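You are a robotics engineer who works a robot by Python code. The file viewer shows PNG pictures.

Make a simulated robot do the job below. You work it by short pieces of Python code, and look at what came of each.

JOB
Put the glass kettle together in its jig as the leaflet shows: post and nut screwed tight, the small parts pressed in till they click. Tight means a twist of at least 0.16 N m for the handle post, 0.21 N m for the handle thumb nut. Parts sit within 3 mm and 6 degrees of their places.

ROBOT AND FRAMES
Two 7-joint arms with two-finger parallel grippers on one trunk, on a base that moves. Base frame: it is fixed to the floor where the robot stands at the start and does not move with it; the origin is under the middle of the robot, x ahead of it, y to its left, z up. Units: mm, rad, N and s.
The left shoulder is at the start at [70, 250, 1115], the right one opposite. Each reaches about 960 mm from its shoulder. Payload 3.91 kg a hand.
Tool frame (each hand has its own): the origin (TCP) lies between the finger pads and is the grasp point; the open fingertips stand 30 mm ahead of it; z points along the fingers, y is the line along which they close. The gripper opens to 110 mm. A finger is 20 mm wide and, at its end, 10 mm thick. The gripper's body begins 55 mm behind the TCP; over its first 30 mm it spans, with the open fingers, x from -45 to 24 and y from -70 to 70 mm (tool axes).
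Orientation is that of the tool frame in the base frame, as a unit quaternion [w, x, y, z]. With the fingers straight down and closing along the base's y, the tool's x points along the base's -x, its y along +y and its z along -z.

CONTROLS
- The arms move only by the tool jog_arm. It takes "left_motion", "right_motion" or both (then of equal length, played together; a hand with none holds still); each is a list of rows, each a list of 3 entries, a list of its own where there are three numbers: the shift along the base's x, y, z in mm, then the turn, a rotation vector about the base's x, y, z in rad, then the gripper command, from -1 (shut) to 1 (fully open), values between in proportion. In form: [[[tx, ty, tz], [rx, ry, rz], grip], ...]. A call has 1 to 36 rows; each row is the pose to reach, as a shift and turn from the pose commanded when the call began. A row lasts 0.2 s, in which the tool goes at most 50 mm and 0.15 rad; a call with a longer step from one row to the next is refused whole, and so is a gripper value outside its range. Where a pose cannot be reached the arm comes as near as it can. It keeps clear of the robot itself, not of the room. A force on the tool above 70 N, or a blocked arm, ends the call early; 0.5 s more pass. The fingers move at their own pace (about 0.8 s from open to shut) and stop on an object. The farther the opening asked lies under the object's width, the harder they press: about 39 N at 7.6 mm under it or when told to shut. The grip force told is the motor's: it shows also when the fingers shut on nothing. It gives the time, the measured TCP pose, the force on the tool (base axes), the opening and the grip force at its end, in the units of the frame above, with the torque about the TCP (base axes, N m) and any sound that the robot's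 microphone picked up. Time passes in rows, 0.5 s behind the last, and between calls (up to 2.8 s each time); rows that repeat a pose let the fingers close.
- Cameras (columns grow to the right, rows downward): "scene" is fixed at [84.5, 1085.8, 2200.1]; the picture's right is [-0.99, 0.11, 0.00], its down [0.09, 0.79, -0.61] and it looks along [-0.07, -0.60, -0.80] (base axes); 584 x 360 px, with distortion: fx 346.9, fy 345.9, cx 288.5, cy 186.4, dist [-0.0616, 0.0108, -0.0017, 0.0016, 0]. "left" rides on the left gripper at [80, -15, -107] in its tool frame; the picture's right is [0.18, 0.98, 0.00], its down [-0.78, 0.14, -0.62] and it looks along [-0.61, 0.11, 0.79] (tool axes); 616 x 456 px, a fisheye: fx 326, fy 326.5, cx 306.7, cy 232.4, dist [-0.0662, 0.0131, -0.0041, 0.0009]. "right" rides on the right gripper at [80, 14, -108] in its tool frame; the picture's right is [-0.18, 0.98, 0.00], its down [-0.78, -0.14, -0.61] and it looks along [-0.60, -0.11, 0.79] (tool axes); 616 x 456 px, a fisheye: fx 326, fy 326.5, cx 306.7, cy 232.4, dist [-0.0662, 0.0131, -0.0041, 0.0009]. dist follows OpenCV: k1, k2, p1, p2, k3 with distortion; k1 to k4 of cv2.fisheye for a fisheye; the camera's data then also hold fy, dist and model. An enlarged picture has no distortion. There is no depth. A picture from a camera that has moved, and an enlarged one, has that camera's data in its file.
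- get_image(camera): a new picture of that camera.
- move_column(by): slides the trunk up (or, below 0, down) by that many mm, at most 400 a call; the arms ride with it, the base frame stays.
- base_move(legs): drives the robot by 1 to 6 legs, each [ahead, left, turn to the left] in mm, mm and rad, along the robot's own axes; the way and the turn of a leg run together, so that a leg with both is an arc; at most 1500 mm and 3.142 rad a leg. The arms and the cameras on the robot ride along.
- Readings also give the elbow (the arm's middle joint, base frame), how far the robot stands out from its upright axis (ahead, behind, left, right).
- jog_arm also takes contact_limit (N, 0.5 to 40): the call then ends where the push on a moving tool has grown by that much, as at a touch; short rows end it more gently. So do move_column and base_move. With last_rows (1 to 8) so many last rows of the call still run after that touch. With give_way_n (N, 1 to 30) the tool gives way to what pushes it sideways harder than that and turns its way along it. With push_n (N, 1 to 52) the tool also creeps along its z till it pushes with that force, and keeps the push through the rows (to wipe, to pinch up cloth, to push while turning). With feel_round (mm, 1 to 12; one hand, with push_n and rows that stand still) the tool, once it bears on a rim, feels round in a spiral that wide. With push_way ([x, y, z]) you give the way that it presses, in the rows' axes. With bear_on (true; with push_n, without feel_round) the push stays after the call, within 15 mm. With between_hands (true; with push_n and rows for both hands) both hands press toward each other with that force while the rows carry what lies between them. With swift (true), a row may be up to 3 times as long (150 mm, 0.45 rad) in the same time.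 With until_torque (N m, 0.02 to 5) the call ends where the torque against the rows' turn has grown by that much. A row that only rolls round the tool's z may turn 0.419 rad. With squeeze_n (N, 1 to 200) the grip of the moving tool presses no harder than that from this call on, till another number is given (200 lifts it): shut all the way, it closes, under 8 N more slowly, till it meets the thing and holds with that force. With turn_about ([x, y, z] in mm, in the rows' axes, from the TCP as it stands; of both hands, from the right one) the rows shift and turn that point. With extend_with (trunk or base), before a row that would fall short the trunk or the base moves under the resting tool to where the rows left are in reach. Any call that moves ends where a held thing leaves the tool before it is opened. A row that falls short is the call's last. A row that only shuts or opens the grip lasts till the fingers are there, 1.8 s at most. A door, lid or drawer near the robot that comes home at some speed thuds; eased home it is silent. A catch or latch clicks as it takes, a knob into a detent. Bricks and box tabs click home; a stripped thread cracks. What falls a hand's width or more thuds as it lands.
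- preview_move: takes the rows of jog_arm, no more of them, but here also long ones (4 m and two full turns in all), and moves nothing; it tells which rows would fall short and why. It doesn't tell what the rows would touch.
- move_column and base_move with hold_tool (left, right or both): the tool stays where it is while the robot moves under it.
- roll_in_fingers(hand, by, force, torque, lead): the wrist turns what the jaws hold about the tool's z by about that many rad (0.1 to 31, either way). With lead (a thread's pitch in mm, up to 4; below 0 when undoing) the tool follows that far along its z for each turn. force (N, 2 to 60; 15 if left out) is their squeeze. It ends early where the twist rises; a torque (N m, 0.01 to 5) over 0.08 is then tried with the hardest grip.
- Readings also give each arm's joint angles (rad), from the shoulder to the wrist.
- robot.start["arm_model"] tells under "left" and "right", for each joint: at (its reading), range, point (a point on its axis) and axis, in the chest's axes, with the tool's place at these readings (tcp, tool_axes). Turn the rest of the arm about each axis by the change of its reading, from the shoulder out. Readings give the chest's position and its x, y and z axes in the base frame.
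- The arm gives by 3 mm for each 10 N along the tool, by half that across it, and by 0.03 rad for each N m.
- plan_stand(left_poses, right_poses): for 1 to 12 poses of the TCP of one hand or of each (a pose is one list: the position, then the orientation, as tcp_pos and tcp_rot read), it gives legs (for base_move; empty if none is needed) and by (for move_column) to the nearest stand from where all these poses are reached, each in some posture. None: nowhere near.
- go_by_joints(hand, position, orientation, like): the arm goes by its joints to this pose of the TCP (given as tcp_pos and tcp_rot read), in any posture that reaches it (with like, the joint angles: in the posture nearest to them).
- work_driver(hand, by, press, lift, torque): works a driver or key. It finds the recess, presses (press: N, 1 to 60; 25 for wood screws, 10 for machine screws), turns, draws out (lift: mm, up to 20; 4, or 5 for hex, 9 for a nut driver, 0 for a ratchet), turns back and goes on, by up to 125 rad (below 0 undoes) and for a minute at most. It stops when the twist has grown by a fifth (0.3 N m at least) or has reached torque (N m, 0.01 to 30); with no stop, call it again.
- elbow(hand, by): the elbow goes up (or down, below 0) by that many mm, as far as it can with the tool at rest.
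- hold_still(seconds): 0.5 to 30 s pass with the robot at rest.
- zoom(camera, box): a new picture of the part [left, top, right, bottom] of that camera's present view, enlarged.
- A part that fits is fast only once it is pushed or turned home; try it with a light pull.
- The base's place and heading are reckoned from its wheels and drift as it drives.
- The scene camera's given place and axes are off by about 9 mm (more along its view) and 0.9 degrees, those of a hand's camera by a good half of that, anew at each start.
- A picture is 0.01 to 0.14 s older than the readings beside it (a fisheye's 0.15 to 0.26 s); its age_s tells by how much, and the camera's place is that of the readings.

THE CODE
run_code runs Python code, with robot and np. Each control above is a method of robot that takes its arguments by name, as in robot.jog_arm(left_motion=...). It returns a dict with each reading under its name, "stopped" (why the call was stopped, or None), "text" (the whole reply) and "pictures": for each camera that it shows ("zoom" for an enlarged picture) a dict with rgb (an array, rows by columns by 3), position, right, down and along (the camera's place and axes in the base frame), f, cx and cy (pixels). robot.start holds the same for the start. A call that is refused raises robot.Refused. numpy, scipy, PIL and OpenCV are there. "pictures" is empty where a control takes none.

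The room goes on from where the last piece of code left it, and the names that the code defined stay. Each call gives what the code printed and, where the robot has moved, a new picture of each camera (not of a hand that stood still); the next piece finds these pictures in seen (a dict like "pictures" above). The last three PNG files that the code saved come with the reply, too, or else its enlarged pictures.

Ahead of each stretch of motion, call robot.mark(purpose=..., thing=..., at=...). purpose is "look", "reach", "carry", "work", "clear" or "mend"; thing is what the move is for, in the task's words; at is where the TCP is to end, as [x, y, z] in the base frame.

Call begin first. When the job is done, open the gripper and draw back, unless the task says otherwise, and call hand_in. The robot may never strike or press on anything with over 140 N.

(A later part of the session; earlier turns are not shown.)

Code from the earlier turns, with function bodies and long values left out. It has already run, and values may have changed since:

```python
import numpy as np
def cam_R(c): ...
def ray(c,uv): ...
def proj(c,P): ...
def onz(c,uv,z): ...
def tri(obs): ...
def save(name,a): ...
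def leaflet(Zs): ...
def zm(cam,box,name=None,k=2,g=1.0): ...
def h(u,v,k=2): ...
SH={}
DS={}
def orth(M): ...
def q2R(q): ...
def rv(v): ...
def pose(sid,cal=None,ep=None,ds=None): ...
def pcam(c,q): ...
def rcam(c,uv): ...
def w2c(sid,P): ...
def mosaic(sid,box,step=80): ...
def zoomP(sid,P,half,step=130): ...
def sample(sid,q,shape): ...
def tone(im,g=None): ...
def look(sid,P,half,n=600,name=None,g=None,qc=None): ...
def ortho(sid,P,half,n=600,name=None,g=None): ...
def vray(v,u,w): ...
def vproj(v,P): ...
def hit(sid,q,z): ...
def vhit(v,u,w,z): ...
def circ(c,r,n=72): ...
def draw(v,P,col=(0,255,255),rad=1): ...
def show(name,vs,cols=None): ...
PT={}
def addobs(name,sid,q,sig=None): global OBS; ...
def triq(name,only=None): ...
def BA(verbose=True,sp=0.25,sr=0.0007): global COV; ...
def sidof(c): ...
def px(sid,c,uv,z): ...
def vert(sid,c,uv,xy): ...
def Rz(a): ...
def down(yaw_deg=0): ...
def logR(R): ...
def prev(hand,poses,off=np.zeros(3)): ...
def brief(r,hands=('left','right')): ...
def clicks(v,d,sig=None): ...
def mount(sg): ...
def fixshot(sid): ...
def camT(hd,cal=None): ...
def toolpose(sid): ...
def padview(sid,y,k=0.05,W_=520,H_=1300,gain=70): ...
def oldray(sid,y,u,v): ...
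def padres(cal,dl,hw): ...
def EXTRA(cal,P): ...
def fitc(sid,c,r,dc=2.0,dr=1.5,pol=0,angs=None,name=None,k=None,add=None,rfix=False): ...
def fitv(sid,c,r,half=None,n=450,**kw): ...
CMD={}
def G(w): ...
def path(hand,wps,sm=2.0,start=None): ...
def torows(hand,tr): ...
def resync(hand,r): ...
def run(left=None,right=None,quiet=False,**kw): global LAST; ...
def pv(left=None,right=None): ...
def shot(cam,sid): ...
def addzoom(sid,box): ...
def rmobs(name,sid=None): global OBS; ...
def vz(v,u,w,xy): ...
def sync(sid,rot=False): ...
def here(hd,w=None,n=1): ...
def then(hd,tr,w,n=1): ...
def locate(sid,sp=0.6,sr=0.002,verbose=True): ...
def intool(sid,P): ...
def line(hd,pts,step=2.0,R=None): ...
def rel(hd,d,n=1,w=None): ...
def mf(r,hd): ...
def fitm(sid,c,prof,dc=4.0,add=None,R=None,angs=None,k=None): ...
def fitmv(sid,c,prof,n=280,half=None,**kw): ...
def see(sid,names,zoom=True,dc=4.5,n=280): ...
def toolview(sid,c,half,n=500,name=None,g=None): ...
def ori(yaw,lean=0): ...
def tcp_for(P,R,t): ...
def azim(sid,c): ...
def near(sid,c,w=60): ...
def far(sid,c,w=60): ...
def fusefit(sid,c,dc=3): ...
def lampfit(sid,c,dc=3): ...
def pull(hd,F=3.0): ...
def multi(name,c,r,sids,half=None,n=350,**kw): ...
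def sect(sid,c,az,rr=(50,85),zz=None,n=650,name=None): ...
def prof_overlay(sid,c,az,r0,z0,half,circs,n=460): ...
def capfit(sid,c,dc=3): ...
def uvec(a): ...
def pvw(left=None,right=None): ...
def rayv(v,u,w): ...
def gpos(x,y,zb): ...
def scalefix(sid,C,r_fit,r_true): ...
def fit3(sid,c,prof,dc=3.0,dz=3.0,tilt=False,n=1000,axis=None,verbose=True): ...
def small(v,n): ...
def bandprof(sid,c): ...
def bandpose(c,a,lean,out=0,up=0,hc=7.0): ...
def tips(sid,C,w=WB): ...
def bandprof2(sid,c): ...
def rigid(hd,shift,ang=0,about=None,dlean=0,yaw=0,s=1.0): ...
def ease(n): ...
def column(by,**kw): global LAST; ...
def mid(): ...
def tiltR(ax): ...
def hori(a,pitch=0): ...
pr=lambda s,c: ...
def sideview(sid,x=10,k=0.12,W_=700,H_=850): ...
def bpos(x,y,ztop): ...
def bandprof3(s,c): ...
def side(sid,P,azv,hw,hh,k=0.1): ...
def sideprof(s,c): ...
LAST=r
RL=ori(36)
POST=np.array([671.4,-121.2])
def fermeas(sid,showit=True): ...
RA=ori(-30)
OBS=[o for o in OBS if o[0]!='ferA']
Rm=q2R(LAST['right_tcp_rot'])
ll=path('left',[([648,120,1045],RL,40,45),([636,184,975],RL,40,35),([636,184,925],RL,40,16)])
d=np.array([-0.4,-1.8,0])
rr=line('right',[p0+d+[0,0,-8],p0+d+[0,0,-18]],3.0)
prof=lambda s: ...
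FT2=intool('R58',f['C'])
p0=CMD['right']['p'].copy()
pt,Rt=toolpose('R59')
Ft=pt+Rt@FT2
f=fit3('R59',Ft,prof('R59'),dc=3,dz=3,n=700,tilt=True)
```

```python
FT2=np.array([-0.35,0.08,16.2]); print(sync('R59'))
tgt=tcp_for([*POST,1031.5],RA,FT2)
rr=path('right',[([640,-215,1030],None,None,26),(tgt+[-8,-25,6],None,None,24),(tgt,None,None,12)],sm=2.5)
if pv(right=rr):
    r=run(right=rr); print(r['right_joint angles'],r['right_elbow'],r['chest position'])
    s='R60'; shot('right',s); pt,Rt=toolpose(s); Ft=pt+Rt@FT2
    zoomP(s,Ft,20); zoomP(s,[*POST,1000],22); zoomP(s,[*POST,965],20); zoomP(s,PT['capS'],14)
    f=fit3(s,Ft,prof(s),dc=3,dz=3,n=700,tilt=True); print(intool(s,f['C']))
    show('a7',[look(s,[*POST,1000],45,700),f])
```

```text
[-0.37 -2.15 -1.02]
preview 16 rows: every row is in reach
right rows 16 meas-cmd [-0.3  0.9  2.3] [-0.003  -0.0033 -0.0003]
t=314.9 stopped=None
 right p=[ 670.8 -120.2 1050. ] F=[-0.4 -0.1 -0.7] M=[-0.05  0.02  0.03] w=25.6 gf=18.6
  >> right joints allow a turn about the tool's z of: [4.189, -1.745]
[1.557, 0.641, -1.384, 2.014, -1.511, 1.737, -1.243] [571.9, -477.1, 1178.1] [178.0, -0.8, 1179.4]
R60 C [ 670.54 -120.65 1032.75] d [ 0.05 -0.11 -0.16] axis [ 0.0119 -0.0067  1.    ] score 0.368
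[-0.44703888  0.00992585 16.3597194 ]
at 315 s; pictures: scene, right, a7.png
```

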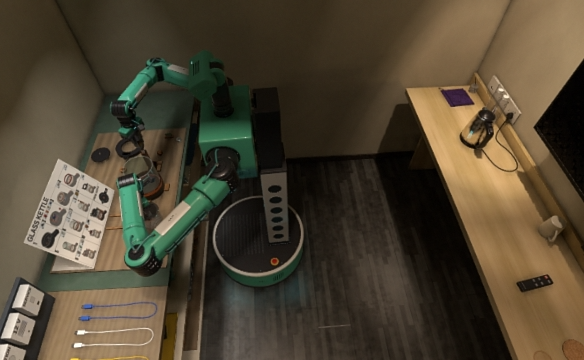

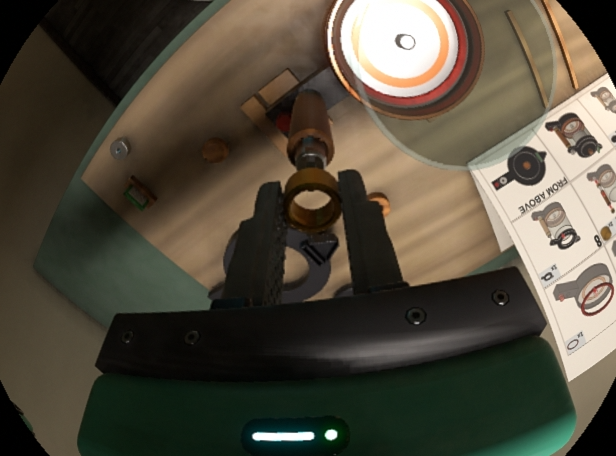

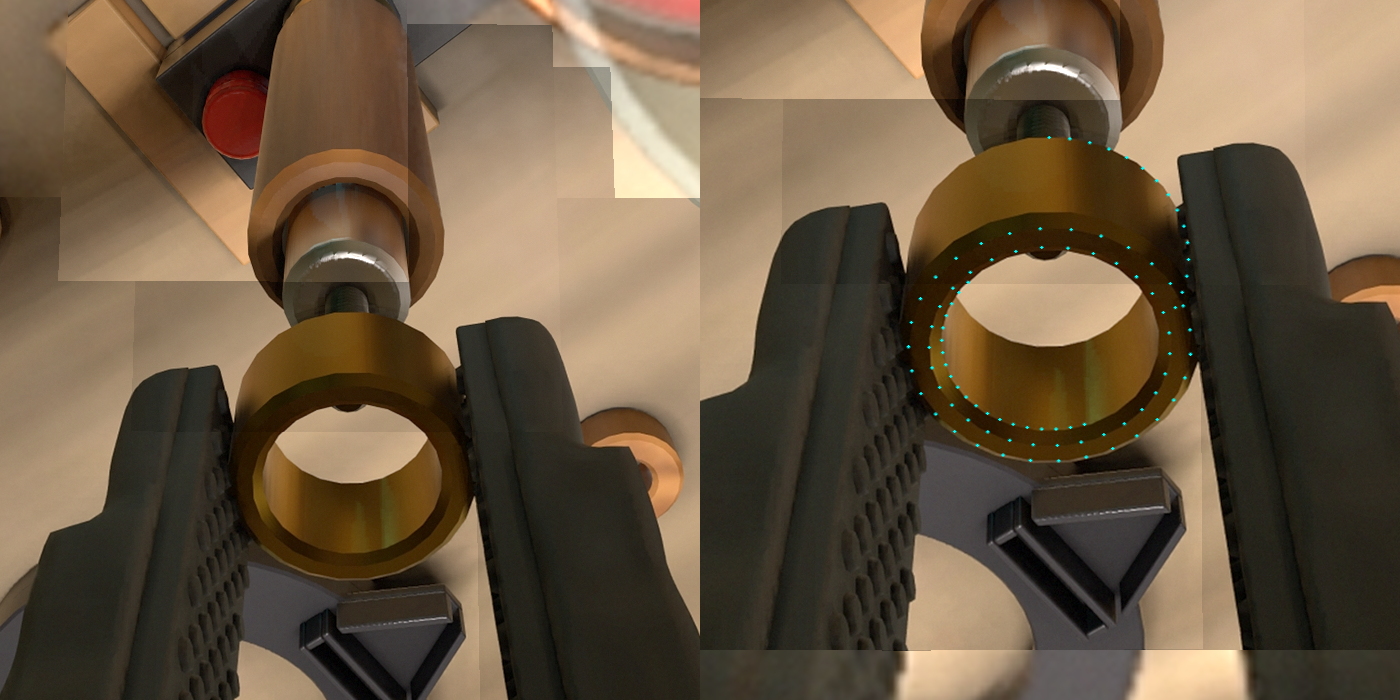

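```python
s='R60'
sh=fit3(s,[*POST,984.3],[(8.85,-2,0,near(s,[*POST,984],100)),(6.9,0,0,near(s,[*POST,984],100))],dc=3,dz=0,n=700)
g=fit3(s,[*POST,965],[(12.9,0,0,near(s,[*POST,984],100)),(10.6,0,0,near(s,[*POST,984],100))],dc=3,dz=0,n=700)
sv=fitv(s,[*POST,982.3],8.85,half=14,n=700,dc=3,dr=0.3,pol=0,angs=near(s,[*POST,984],100))
print(f['C'],pose(s)[0])
show('a7',[sv,g])
```

```text
R60 C [ 671.81 -122.02  984.7 ] d [ 0.41 -0.82  0.4 ] axis  score 0.269
R60 C [ 671.4  -121.36  965.04] d [ 0.   -0.16  0.04] axis  score 0.190
R60 [ 672.15 -122.34  982.3 ] r 9.06
[ 670.53986977 -120.64796399 1032.75454533] [ 608.07274259  -70.25881341 1152.32769987]
at 315 s; pictures: a7.png
```

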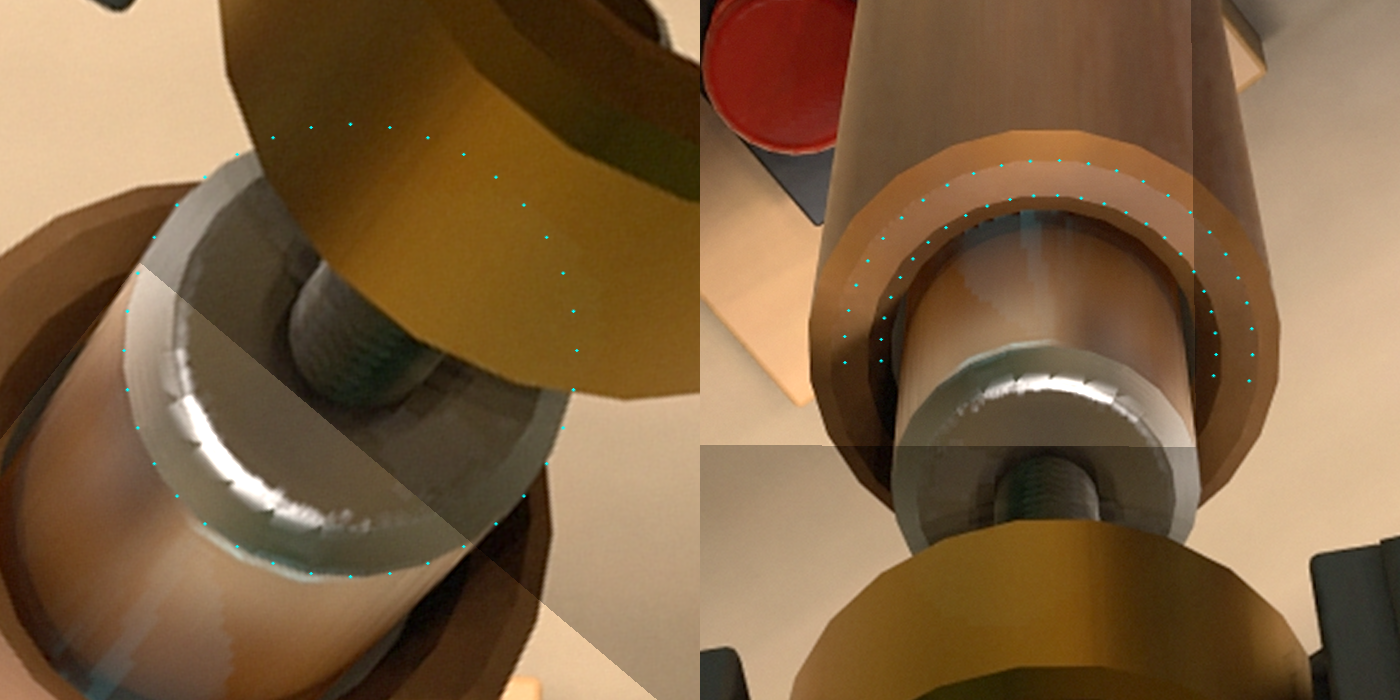

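```python
p0=CMD['right']['p'].copy(); d=np.array([1.1,-1.2,0])
rr=line('right',[p0+d+[0,0,-9],p0+d+[0,0,-46]],4.2); rr+=[(p0+d+[0,0,-z],RA,-1.0) for z in(48.5,50.5,52,53)]
r=run(right=rr,contact_limit=5)
s='R61'; shot('right',s); pt,Rt=toolpose(s); Ft=pt+Rt@FT2; print(Ft)
zoomP(s,Ft,28)
show('a7',[look(s,[*POST,980],35,700)])
```

```text
right rows 16 meas-cmd [-0.4 -0.7  5.8] [-0.003  -0.0033 -0.0003]
t=318.8 stopped=stopped in row 16 (right hand): the force on the tool changed by as much as was asked; the commanded pose now lies on the row's line, as far along as the tool got
 right p=[ 671.8 -123.  1000.5] F=[-0.3  1.8  1. ] M=[0.04 0.02 0.02] w=25.6 gf=18.3
  >> right joints allow a turn about the tool's z of: [4.189, -1.745] | stopped in row 16 (right hand): the force on the tool changed by as much as was asked; the commanded pose now lies on the row's line, as far along as the tool got
[ 671.42929873 -122.8180498   983.14271261]
at 319 s; pictures: scene, right, a7.png
```

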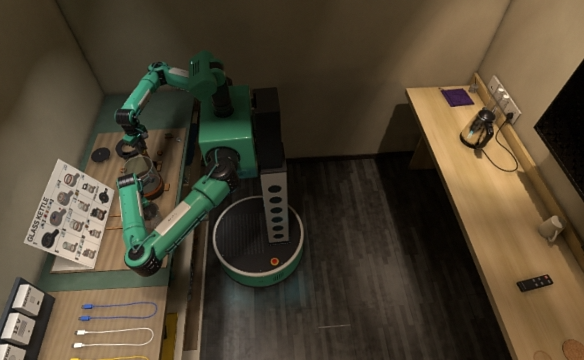

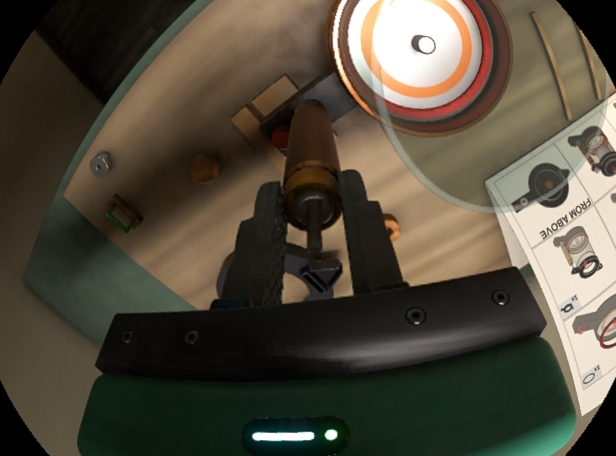

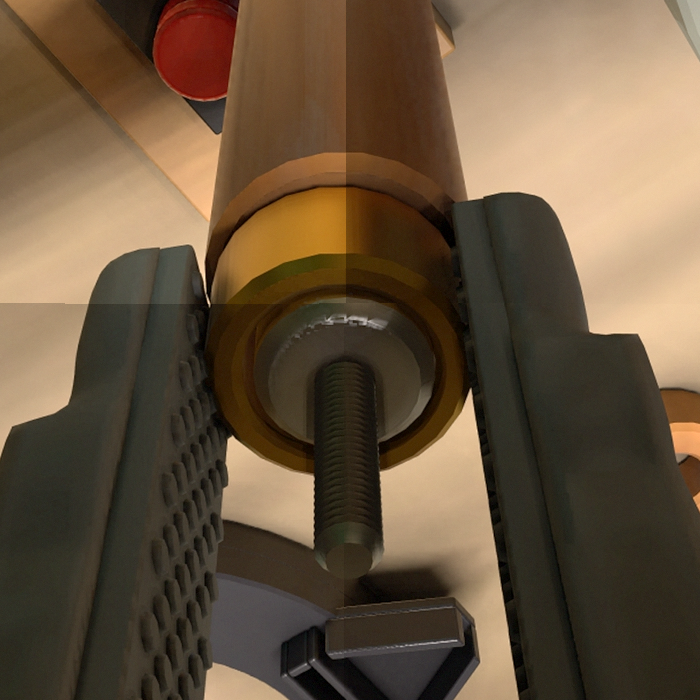

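```python
DS['R47']=DS['R42']+np.r_[SH['R42']['p']-SH['R47']['p'],logR(SH['R42']['R']@SH['R47']['R'].T)]
PT['holder']=np.array([830.5,-146.3,824.])
w=see('L41',['capS','ferB'],n=300,zoom=False); locate('L41',sp=3)
vs=[]
for s in('R47','L41'):
    vs.append(fitv(s,[822,-309,828],46.8,half=85,n=700,dc=4,dr=2,pol=0,angs=[(0,200)] if s=='R47' else [(-80,190)],add='colC'))
    fitv(s,[822,-309,828],76,half=85,n=700,dc=4,dr=2,pol=0,angs=[(-20,60),(120,150)] if s=='R47' else [(-70,60)])
print(triq('colC'))
show('a7',vs)
print([ (s,len(SH[s]['pics'])) for s in('R1','R7','R11','R19','L44','L45','L46','R48','R49','R56','R60')])
```

```text
capS [ 1.63 -0.74  0.  ]  ferB [ 1.66 -0.11  0.  ]
L41 ds [-1.813   0.6206  1.0389  0.0001  0.0003 -0.0006] {'capS': 0.03, 'ferB': 0.05} tool [ 671.27 -121.34  992.96] tilt [-0.0019  0.0013 -0.0052]
R47 [ 821.79 -307.68  828.  ] r 46.20
R47 [ 821.85 -307.62  828.  ] r 76.21
L41 [ 822.56 -309.46  828.  ] r 46.36
L41 [ 822.95 -309.68  828.  ] r 76.19
(array([ 820.53472343, -308.17450648,  830.63947441]), {'R47': 0.05, 'L41': 0.05})
[('R1', 28), ('R7', 25), ('R11', 25), ('R19', 18), ('L44', 5), ('L45', 4), ('L46', 5), ('R48', 6), ('R49', 1), ('R56', 10), ('R60', 5)]
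at 319 s; pictures: a7.png
```

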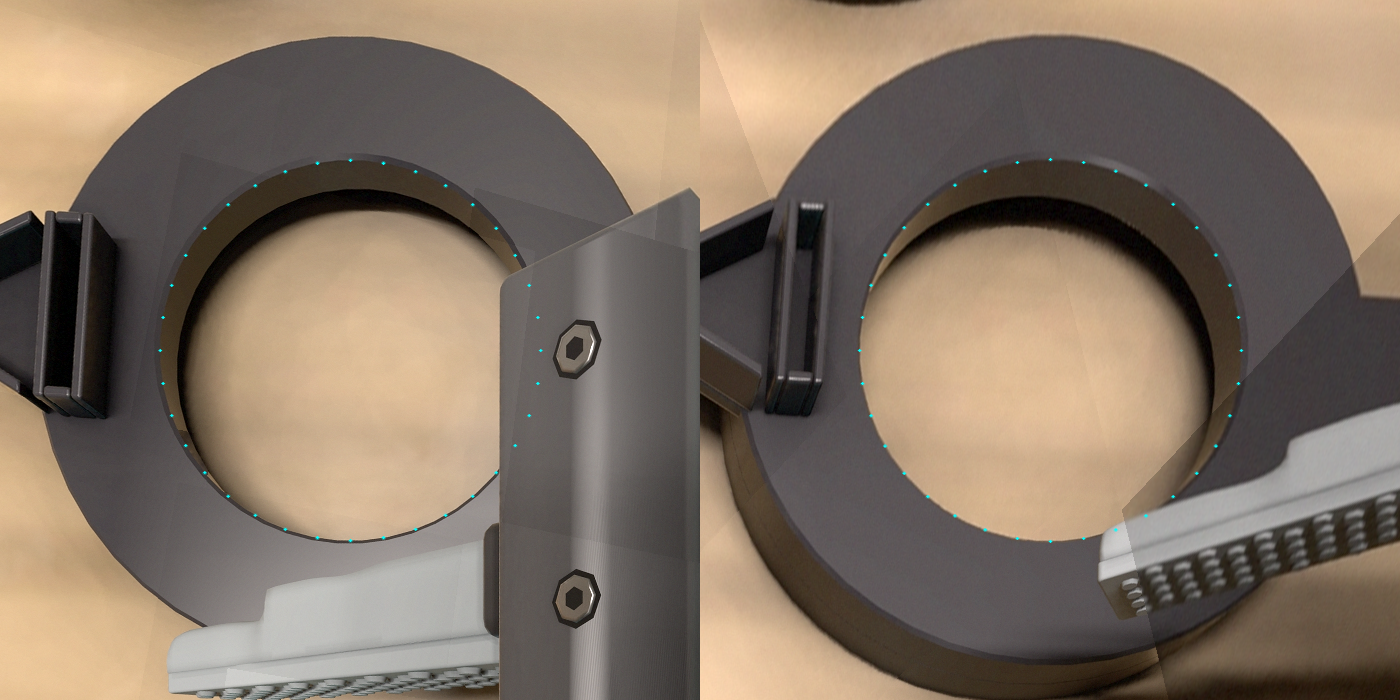

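```python
show('a8',[ortho(s,[822,-330,828],125,460,g=1.5) for s in('R1','R7','R11','R19','L44','L45')],3)
```

```text
at 319 s; pictures: a8.png
```

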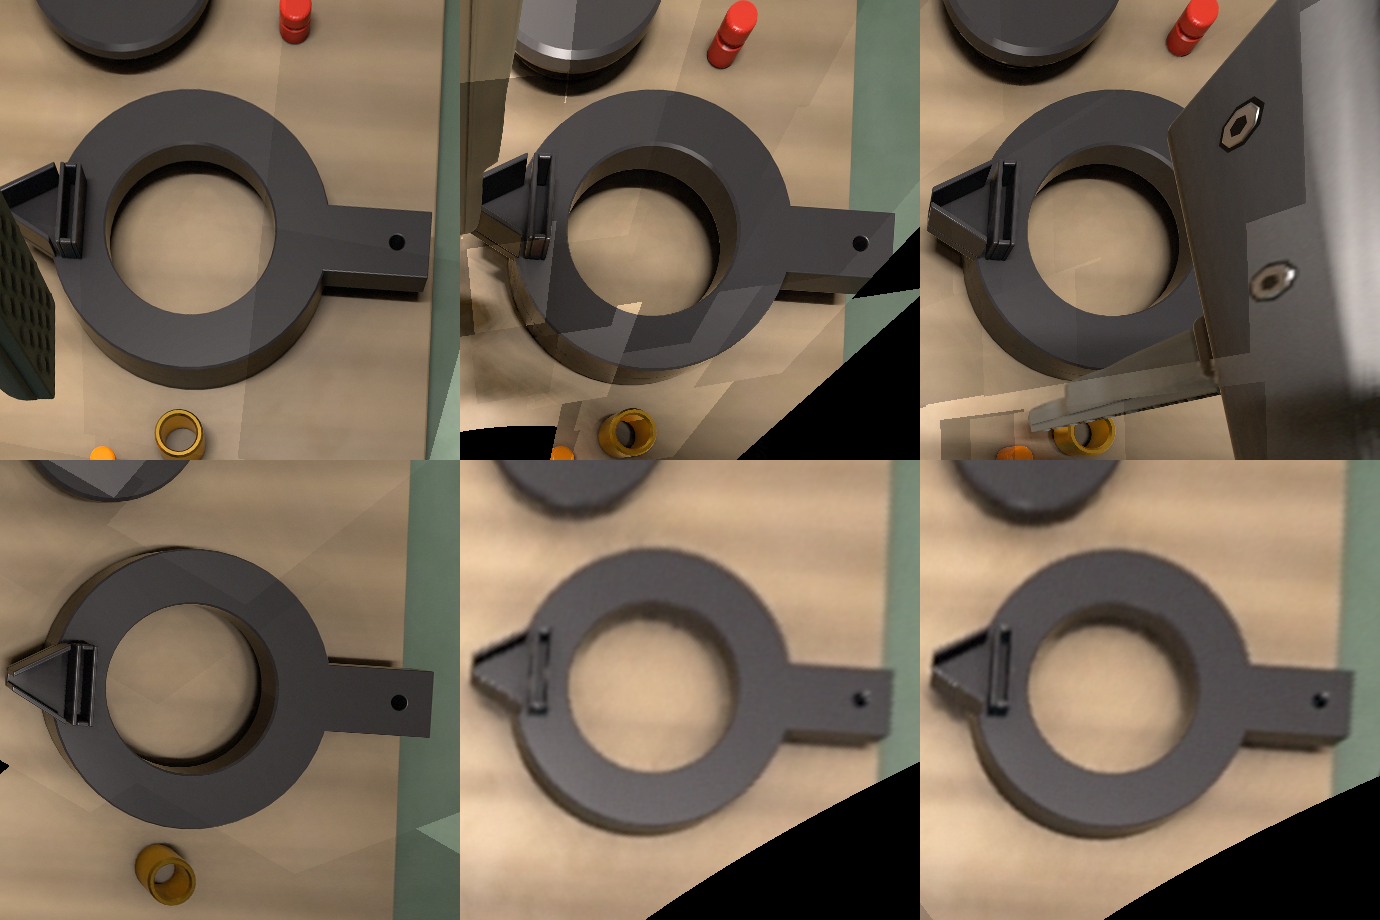

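```python
robot.mark(purpose="clear",thing="upper brass ferrule",at=[*POST,1055])
CMD['right']['R']=RA.copy()
r=run(right=here('right',38),squeeze_n=200)
p0=CMD['right']['p'].copy(); RC=ori(-3.3)
rr=path('right',[(p0+[0,0,62],None,40,16),([740,-215,1040],ori(-18),50,42),([820.5,-308.2,900],RC,50,42),([820.5,-308.2,852],RC,50,14)])
robot.mark(purpose="reach",thing="top collar",at=[820.5,-308.2,845])
if pv(right=rr):
    r=run(right=rr); print(r['right_joint angles'],r['right_elbow'],r['chest position'])
    s='R62'; shot('right',s); zoomP(s,[820.5,-308.2,830],80); zoomP(s,[815,-420,830],25)
    show('a7',[ortho(s,[820.5,-330,830.7],125,900,g=1.5)])
```

```text
right rows 1 meas-cmd [0.1 0.1 0.2] [-0.0005 -0.0019 -0.0003]
t=319.4 stopped=None
 right p=[ 671.9 -122.9 1000.7] F=[ 0.3  0.3 -0.6] M=[0.03 0.   0.  ] w=37.4 gf=0.1
  >> right joints allow a turn about the tool's z of: [4.189, -1.745]
preview 17 rows: every row is in reach
right rows 17 meas-cmd [ 1.1  1.4 -1.6] [ 0.0018 -0.0081 -0.0024]
t=323.3 stopped=None
 right p=[ 821.6 -306.8  850.4] F=[-0.6 -0.3  0.6] M=[ 0.07  0.01 -0.01] w=49.7 gf=0.0
  >> right joints allow a turn about the tool's z of: [5.411, -0.524]
[1.288, 0.81, -1.496, 1.501, -1.763, 1.421, -2.384] [521.1, -528.7, 1100.1] [178.9, -1.7, 1178.4]
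at 323 s; pictures: scene, right, a7.png
```

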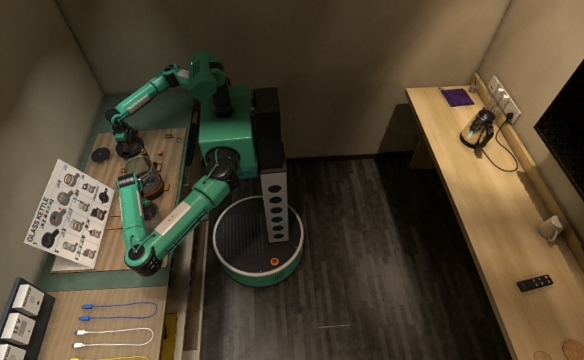

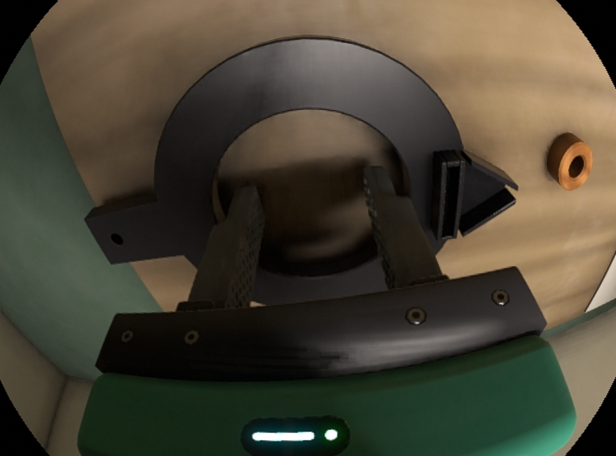

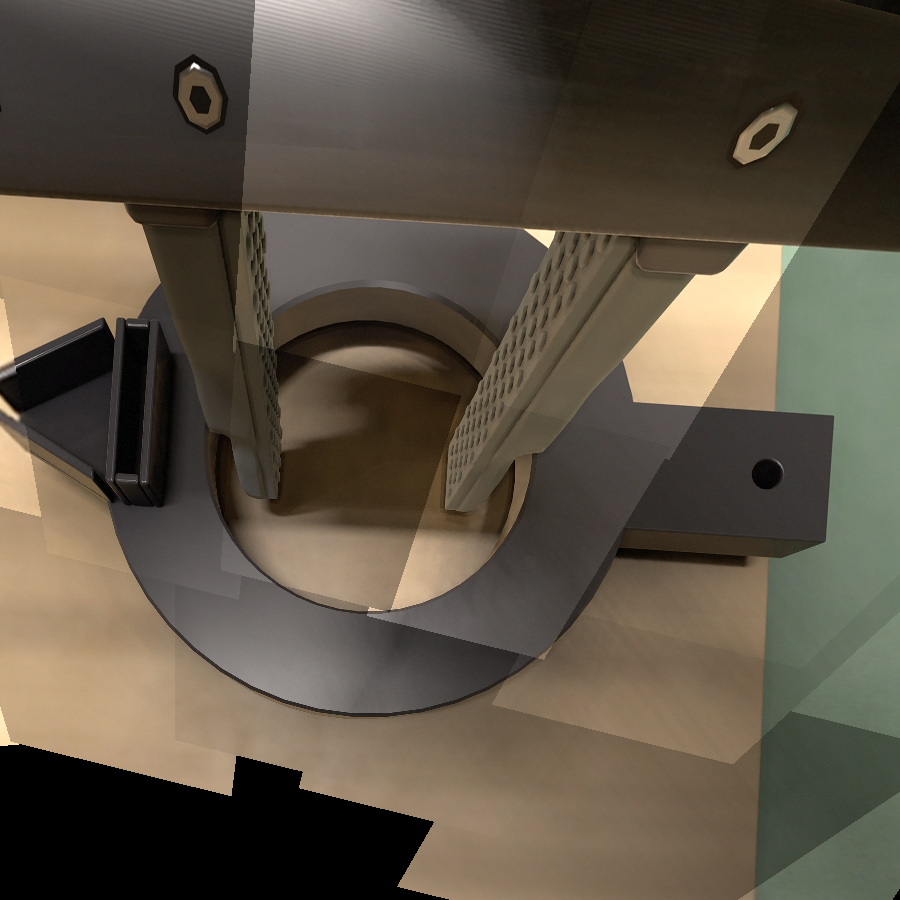

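```python
s='R62'
def colprof(s,c): return [(47.2,0,0,[(-25,25)]),(45.7,-1.4,0,[(-25,25),(120,240)]),(45.7,-13.5,0,[(-25,25)]),(74.3,0,0,[(120,240)])]
for r_,ang,z in((47,[(-25,25),(120,240)],830.7),(45.7,[(-25,25),(120,240)],829.5),(74.5,[(110,250),(-72,-62)],830.7)):
    v=fitv(s,[820.5,-308.2,z],r_,half=85,n=700,dc=4,dr=1.5,pol=0,angs=ang)
h=fitv(s,[814.5,-418,830.7],4.3,half=12,n=700,dc=3,dr=0.6,pol=1)
print(toolpose(s)[0],pose(s)[0])
show('a7',[v,h])
# other views for the hole
for s_ in('R1','R19','R7'):
    zz=fitc(s_,[815,-420,830.7],4.3,dc=4,dr=0.6,pol=1,add='tabH'); c_=fitc(s_,[820.5,-308.2,830.7],47,dc=4,dr=1.5,add='colC'); print(s_,zz[0].round(2),round(zz[1],2),c_[0].round(2),round(c_[1],2),np.linalg.norm(zz[0]-c_[0]).round(2),np.degrees(np.arctan2(*(zz[0]-c_[0])[1::-1])).round(2))
print(triq('tabH'),triq('colC'))
```

```text
R62 [ 821.81 -307.16  830.7 ] r 46.04
R62 [ 821.61 -307.79  829.5 ] r 45.46
R62 [ 820.65 -307.64  830.7 ] r 74.20
R62 [ 813.89 -417.99  830.7 ] r 4.23
[ 820.65618661 -307.20043503  849.60947095] [ 742.18591469 -290.10108074  952.43423022]
R1 [ 813.42 -419.99  830.7 ] 4.24 [ 820.49 -308.55  830.7 ] 45.82 111.66 -93.63
R19 [ 815.91 -418.8   830.7 ] 4.28 [ 823.39 -306.7   830.7 ] 45.7 112.35 -93.81
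R7 [ 812.32 -418.28  830.7 ] 4.15 [ 820.25 -308.15  830.7 ] 46.54 110.41 -94.12
(array([ 814.89733856, -420.90349971,  828.60757226]), {'R1': 0.54, 'R19': 0.55, 'R7': 0.78}) (array([ 822.05264642, -308.51472082,  828.70270849]), {'R47': 0.92, 'L41': 0.57, 'R1': 0.22, 'R19': 1.0, 'R7': 0.83})
at 323 s; pictures: a7.png
```

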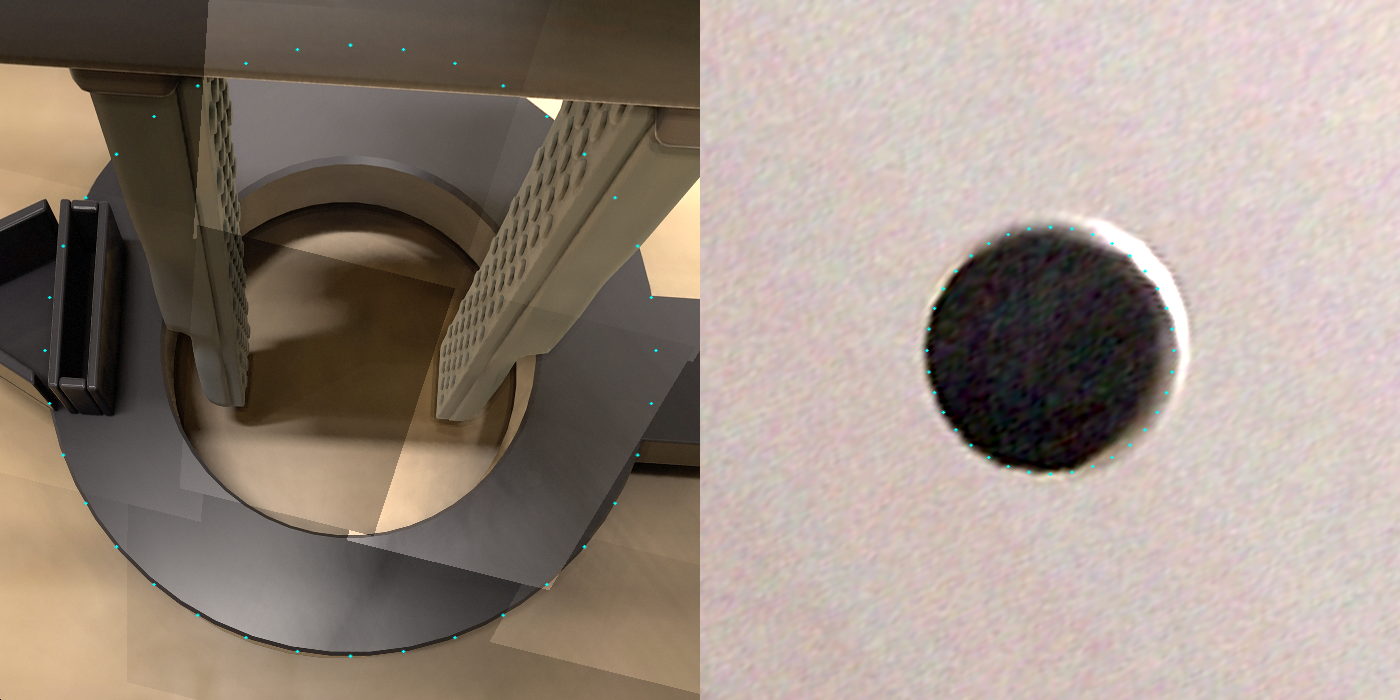

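```python
print(sync('R62'))
p0=CMD['right']['p'].copy()
r=run(right=line('right',[p0+[1.2,-0.5,-6.3]],2.2),contact_limit=5)
r=run(right=here('right',80))
robot.mark(purpose="carry",thing="top collar",at=[676.2,-9.3,1045])
if 64<r['right_grip_width']<76:
    p0=CMD['right']['p'].copy()
    r=run(right=path('right',[(p0+[0,0,25],None,None,7)])+rel('right',[0,0,25],2)); print(mf(r,'right'))
s='R63'; shot('right',s); pt,Rt=toolpose(s); C=pt+Rt@[0,0,14]; zoomP(s,C,80); zoomP(s,C+[-7,-112,0],25)
show('a7',[ortho(s,C+[0,-20,0],125,900,g=1.5)])
```

```text
[ 0.16  1.   -2.39]
right rows 3 meas-cmd [ 0.5 -0.3  0.5] [ 0.0018 -0.0081 -0.0024]
t=324.6 stopped=None
 right p=[ 822.4 -308.   843.8] F=[-0.2  0.2 -0.1] M=[-0.02  0.    0.01] w=49.7 gf=0.2
  >> right joints allow a turn about the tool's z of: [5.411, -0.524]
right rows 1 meas-cmd [ 0.9 -0.5  0.1] [ 0.0018 -0.0081 -0.0024]
t=329.8 stopped=None
 right p=[ 822.8 -308.2  843.4] F=[ 0.4 -0.9  0. ] M=[-0.03  0.03  0.  ] w=72.5 gf=0.0
  >> right joints allow a turn about the tool's z of: [5.411, -0.524]
right rows 8 meas-cmd [0.8 0.9 1.1] [ 0.0018 -0.0061 -0.0024]
t=332.1 stopped=None
 right p=[ 822.7 -306.8  869.4] F=[-0.1 -1.  -2.4] M=[ 0.05  0.02 -0.01] w=72.5 gf=0.0
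  >> right joints allow a turn about the tool's z of: [5.411, -0.524]
[-0.01, -0.16, -1.74]
at 338 s; pictures: scene, right, a7.png
```

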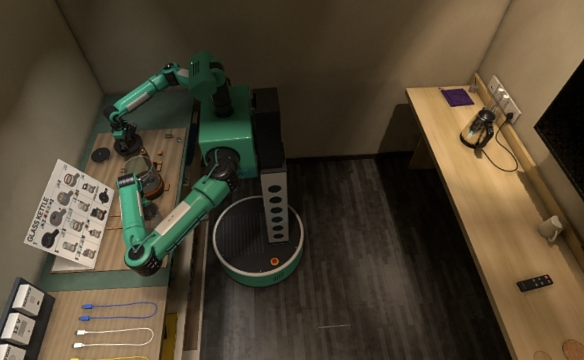

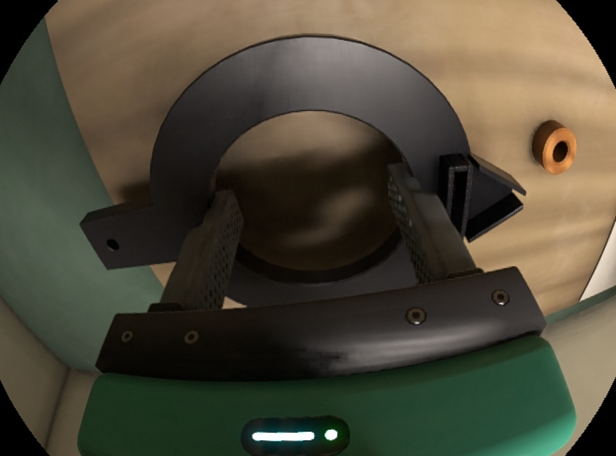

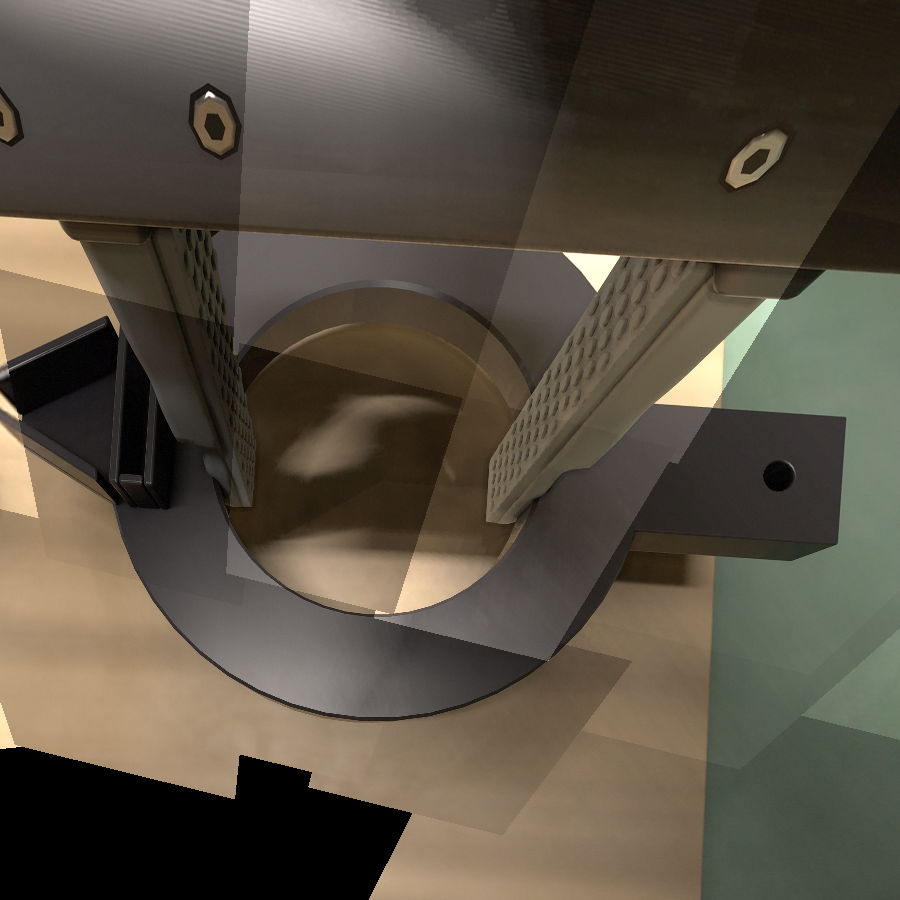

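```python
def colmeas(s,show_=True):
    pt,Rt=toolpose(s); C=pt+Rt@[0,0,14]; a0=np.degrees(np.arctan2(-Rt[1,0],-Rt[0,0]))
    A=lambda *l:[(a0+x,a0+y) for x,y in l]
    prof=[(47.4,0,0,A((-25,25))),(46,-1.4,0,A((-25,25),(120,240))),(46,-12,0,A((-25,25))),(75.2,0,0,A((110,250)))]
    v=fit3(s,C,prof,dc=3,dz=4,tilt=True,n=700)
    Hc=v['C']+112*uvec(a0-90.5); Hc[2]-= (v['ax'][:2]@(Hc-v['C'])[:2])
    h=fitv(s,Hc,4.3,half=12,n=700,dc=4,dr=0.4,pol=1)
    print('centre in tool',intool(s,v['C']).round(2),'axis in tool',(v['ax']@Rt).round(4),'hole in tool',intool(s,h['C']).round(2),'dist',np.linalg.norm(h['C']-v['C']).round(2))
    return v,h
v,h=colmeas('R63'); show('a7',[v,h])
```

```text
R63 C [ 822.88 -306.66  853.95] d [ 1.05 -0.09 -0.52] axis [-0.001   0.0134  1.    ] score 0.472
R63 [ 814.12 -416.71  855.44] r 4.24
centre in tool [-1.05 -0.03 14.52] axis in tool [-0.0031  0.0167 -0.9999] hole in tool [   1.12 -110.4    12.65] dist 110.41
at 338 s; pictures: a7.png
```

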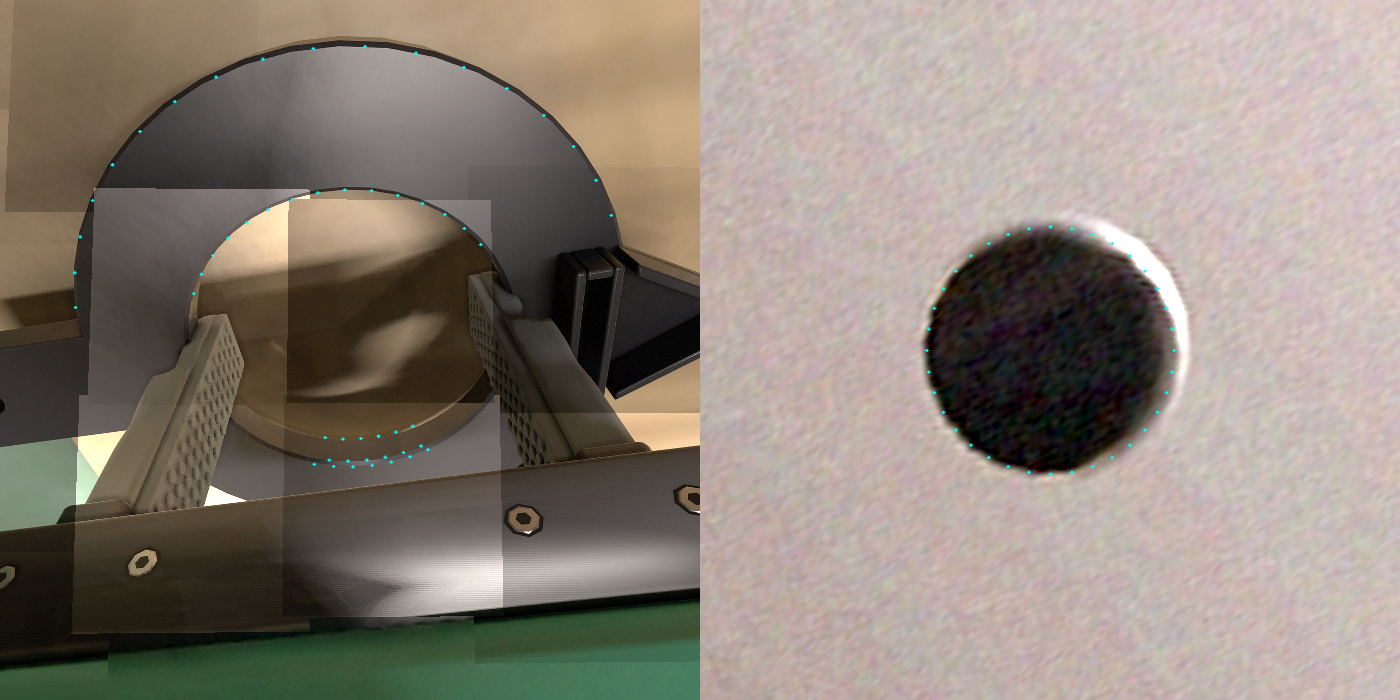

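```python
print(sync('R63'))
CT=np.array([-0.9,0,14.3]); HT=np.array([0,-112.1,14.3]); RC2=ori(-2.0)
GC=np.array([676.2,-9.3])
tgt=tcp_for([*GC,1027],RC2,CT)
rr=path('right',[([815,-270,1000],None,None,26),([785,-185,1060],RC2,None,26),(tgt+[14,-22,17],RC2,None,26),(tgt,RC2,None,10)],sm=2.5)
if pv(right=rr):
    r=run(right=rr); print(r['right_joint angles'],r['right_elbow'],r['chest position'])
    s='R64'; shot('right',s); pt,Rt=toolpose(s); C=pt+Rt@CT; zoomP(s,C,80); zoomP(s,pt+Rt@HT,25); zoomP(s,[*POST,960],35); zoomP(s,[*GC,850],80)
    show('a7',[look(s,[*POST,980],70,700),look(s,[*GC,950],130,700)])
```

```text
[-0.09  1.09  0.16]
preview 23 rows: every row is in reach
right rows 23 meas-cmd [ 1.5  0.3 -0.4] [-0.0001 -0.004   0.0049]
t=345.6 stopped=None
 right p=[ 676.8   -9.  1040.9] F=[ 0.5  0.3 -1.9] M=[-0.01  0.04  0.  ] w=72.5 gf=0.0
  >> right joints allow a turn about the tool's z of: [4.538, -1.396]
[1.541, 0.358, -1.408, 1.861, -1.562, 1.723, -1.611] [624.1, -374.8, 1177.9] [177.2, -0.5, 1183.5]
zoom pose differs 0.22360679775001988
at 354 s; pictures: scene, right, a7.png
```

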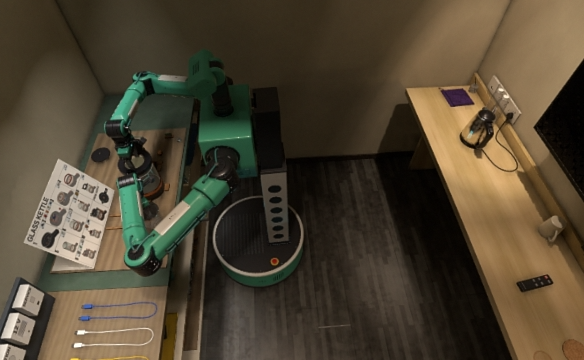

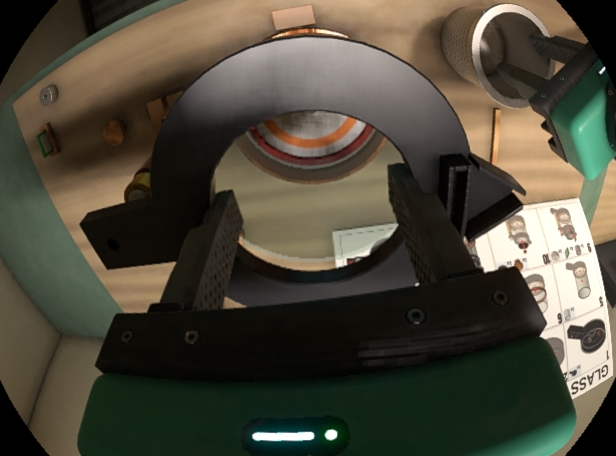

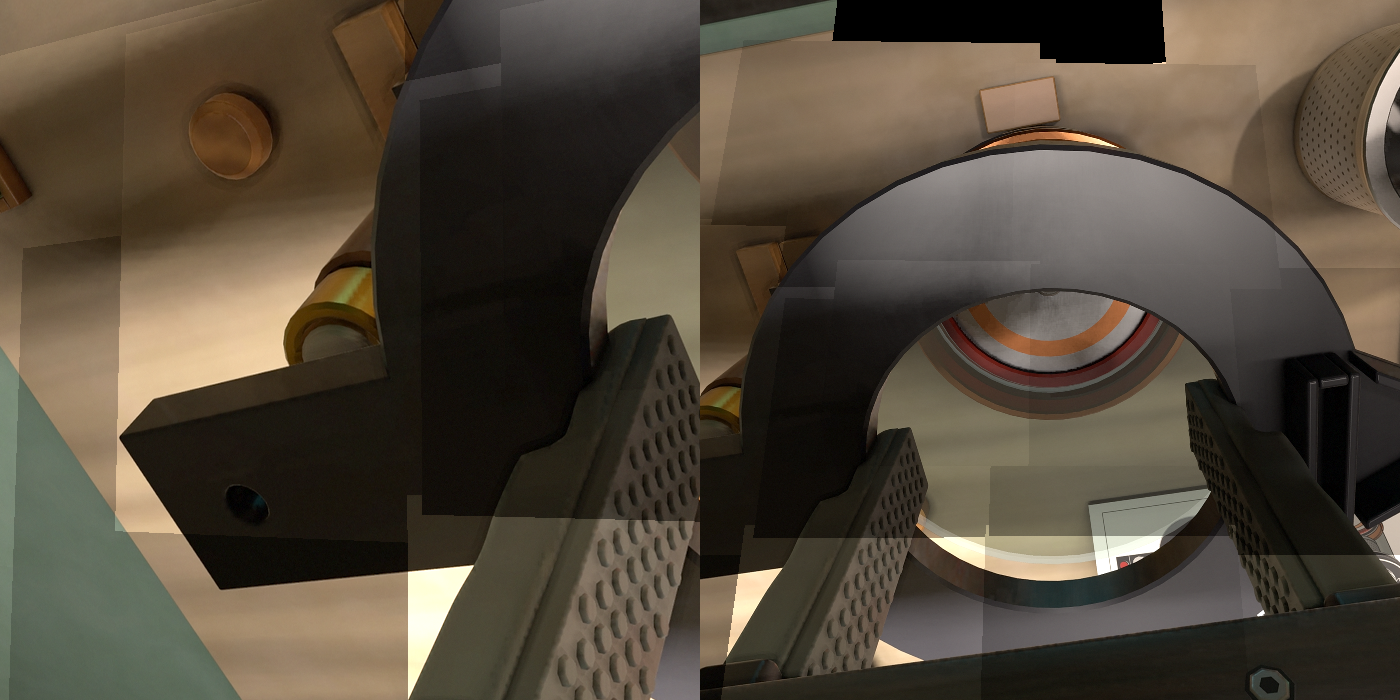

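```python
s='R64'; pt,Rt=toolpose(s); print(pt,logR(Rt@RC2.T))
h=fitv(s,pt+Rt@HT,4.3,half=12,n=460,dc=3,dr=0.4,pol=0); print(intool(s,h['C']))
f=fitv(s,[*POST,983.1],12.42,half=18,n=460,dc=3,dr=0.2,pol=0,angs=[(150,290)],rfix=True)
f2=fitv(s,[*POST,982.3],8.95,half=18,n=460,dc=3,dr=0.2,pol=0,angs=[(150,280)],rfix=True)
g=fitv(s,[*GC,984.5],66,half=80,n=460,dc=3,dr=0.2,pol=0,angs=[(-38,30)],rfix=True)
o=fitv(s,[*GC,838.8],45,half=80,n=460,dc=3,dr=3,pol=0,angs=[(-70,70)])
b=fitv(s,[*GC,868.4],74.8,half=85,n=460,dc=3,dr=0.2,pol=0,angs=[(-50,50),(160,200)],rfix=True)
print('collar centre',pt+Rt@CT)
show('a7',[h,f,f2,g,o,b],3)
```

```text
[ 676.09784725   -9.5066657  1040.73103225] [ 0.00138912 -0.00358842  0.00402571]
R64 [ 672.61 -121.29 1026.26] r 4.04
[   0.08249038 -111.85868197   14.30007144]
R64 [ 670.62 -121.7   983.1 ] r 12.42
R64 [ 672.49 -122.69  982.3 ] r 8.95
R64 [676.03  -8.64 984.5 ] r 66.00
R64 [677.96  -9.41 838.8 ] r 48.19
R64 [677.18  -8.78 868.4 ] r 74.80
collar centre [ 677.04868659   -9.51448862 1026.43432482]
at 354 s; pictures: a7.png
```

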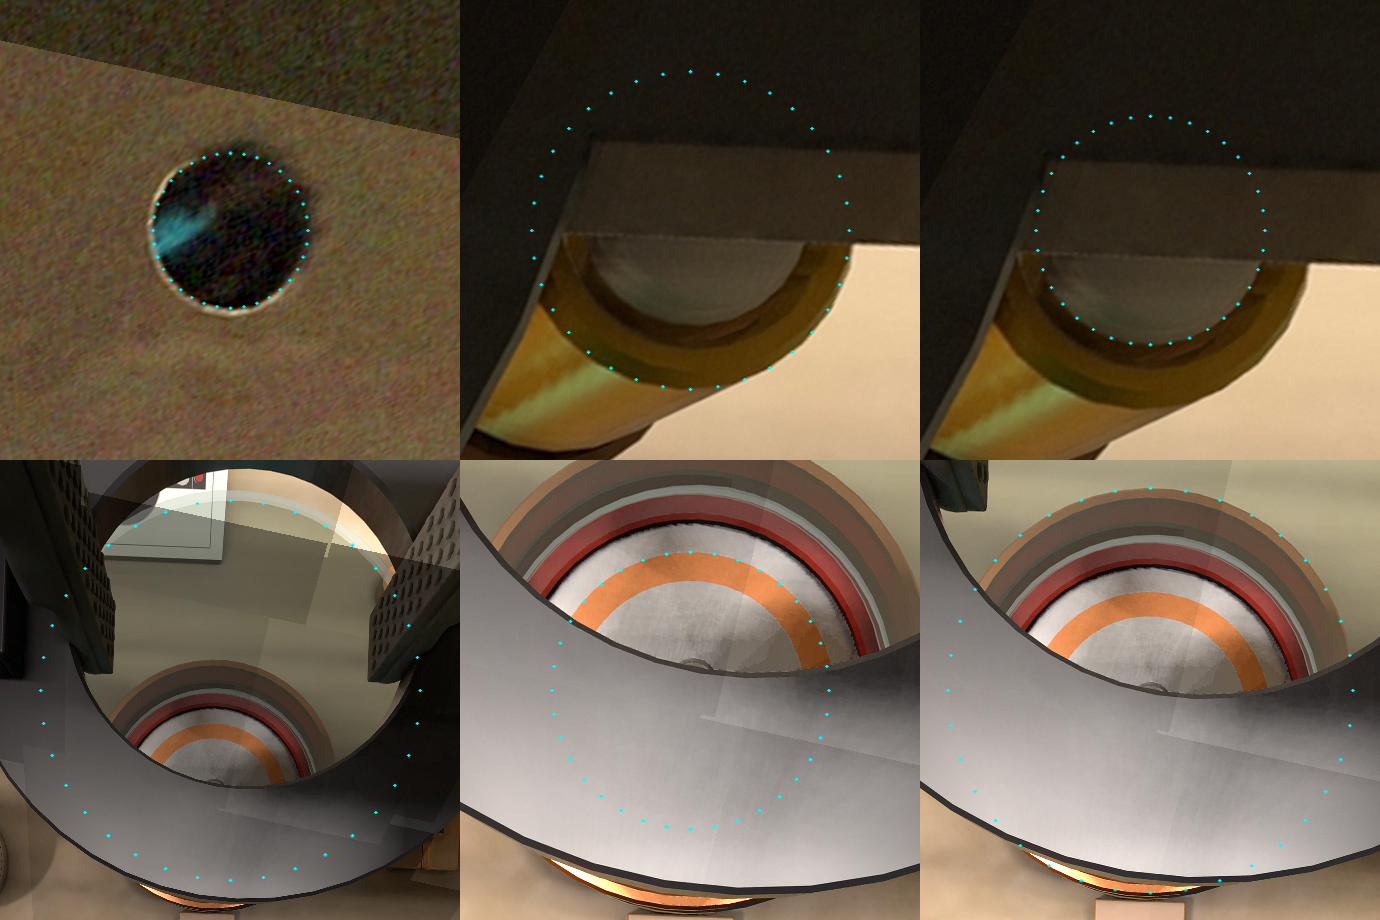

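```python
p0=CMD['right']['p'].copy(); d=np.array([-0.5,0.2,0])
rr=line('right',[p0+d+[0,0,-3],p0+d+[0,0,-32]],2.0)
r=run(right=rr,contact_limit=5)
s='R65'; shot('right',s); pt,Rt=toolpose(s); C=pt+Rt@CT; print(C); zoomP(s,C,80); zoomP(s,pt+Rt@HT,25)
show('a7',[look(s,[*POST,995],45,700),look(s,[*GC,950],130,700)])
```

```text
right rows 17 meas-cmd [0.2 0.2 1.3] [-0.0021 -0.004   0.0049]
t=359.1 stopped=None
 right p=[ 675.    -8.9 1010.6] F=[ 0.5 -0.8  1.9] M=[-0.01 -0.02  0.01] w=72.5 gf=0.1
  >> right joints allow a turn about the tool's z of: [4.538, -1.396]
[675.40897237  -8.51221028 995.93928981]
at 365 s; pictures: scene, right, a7.png
```

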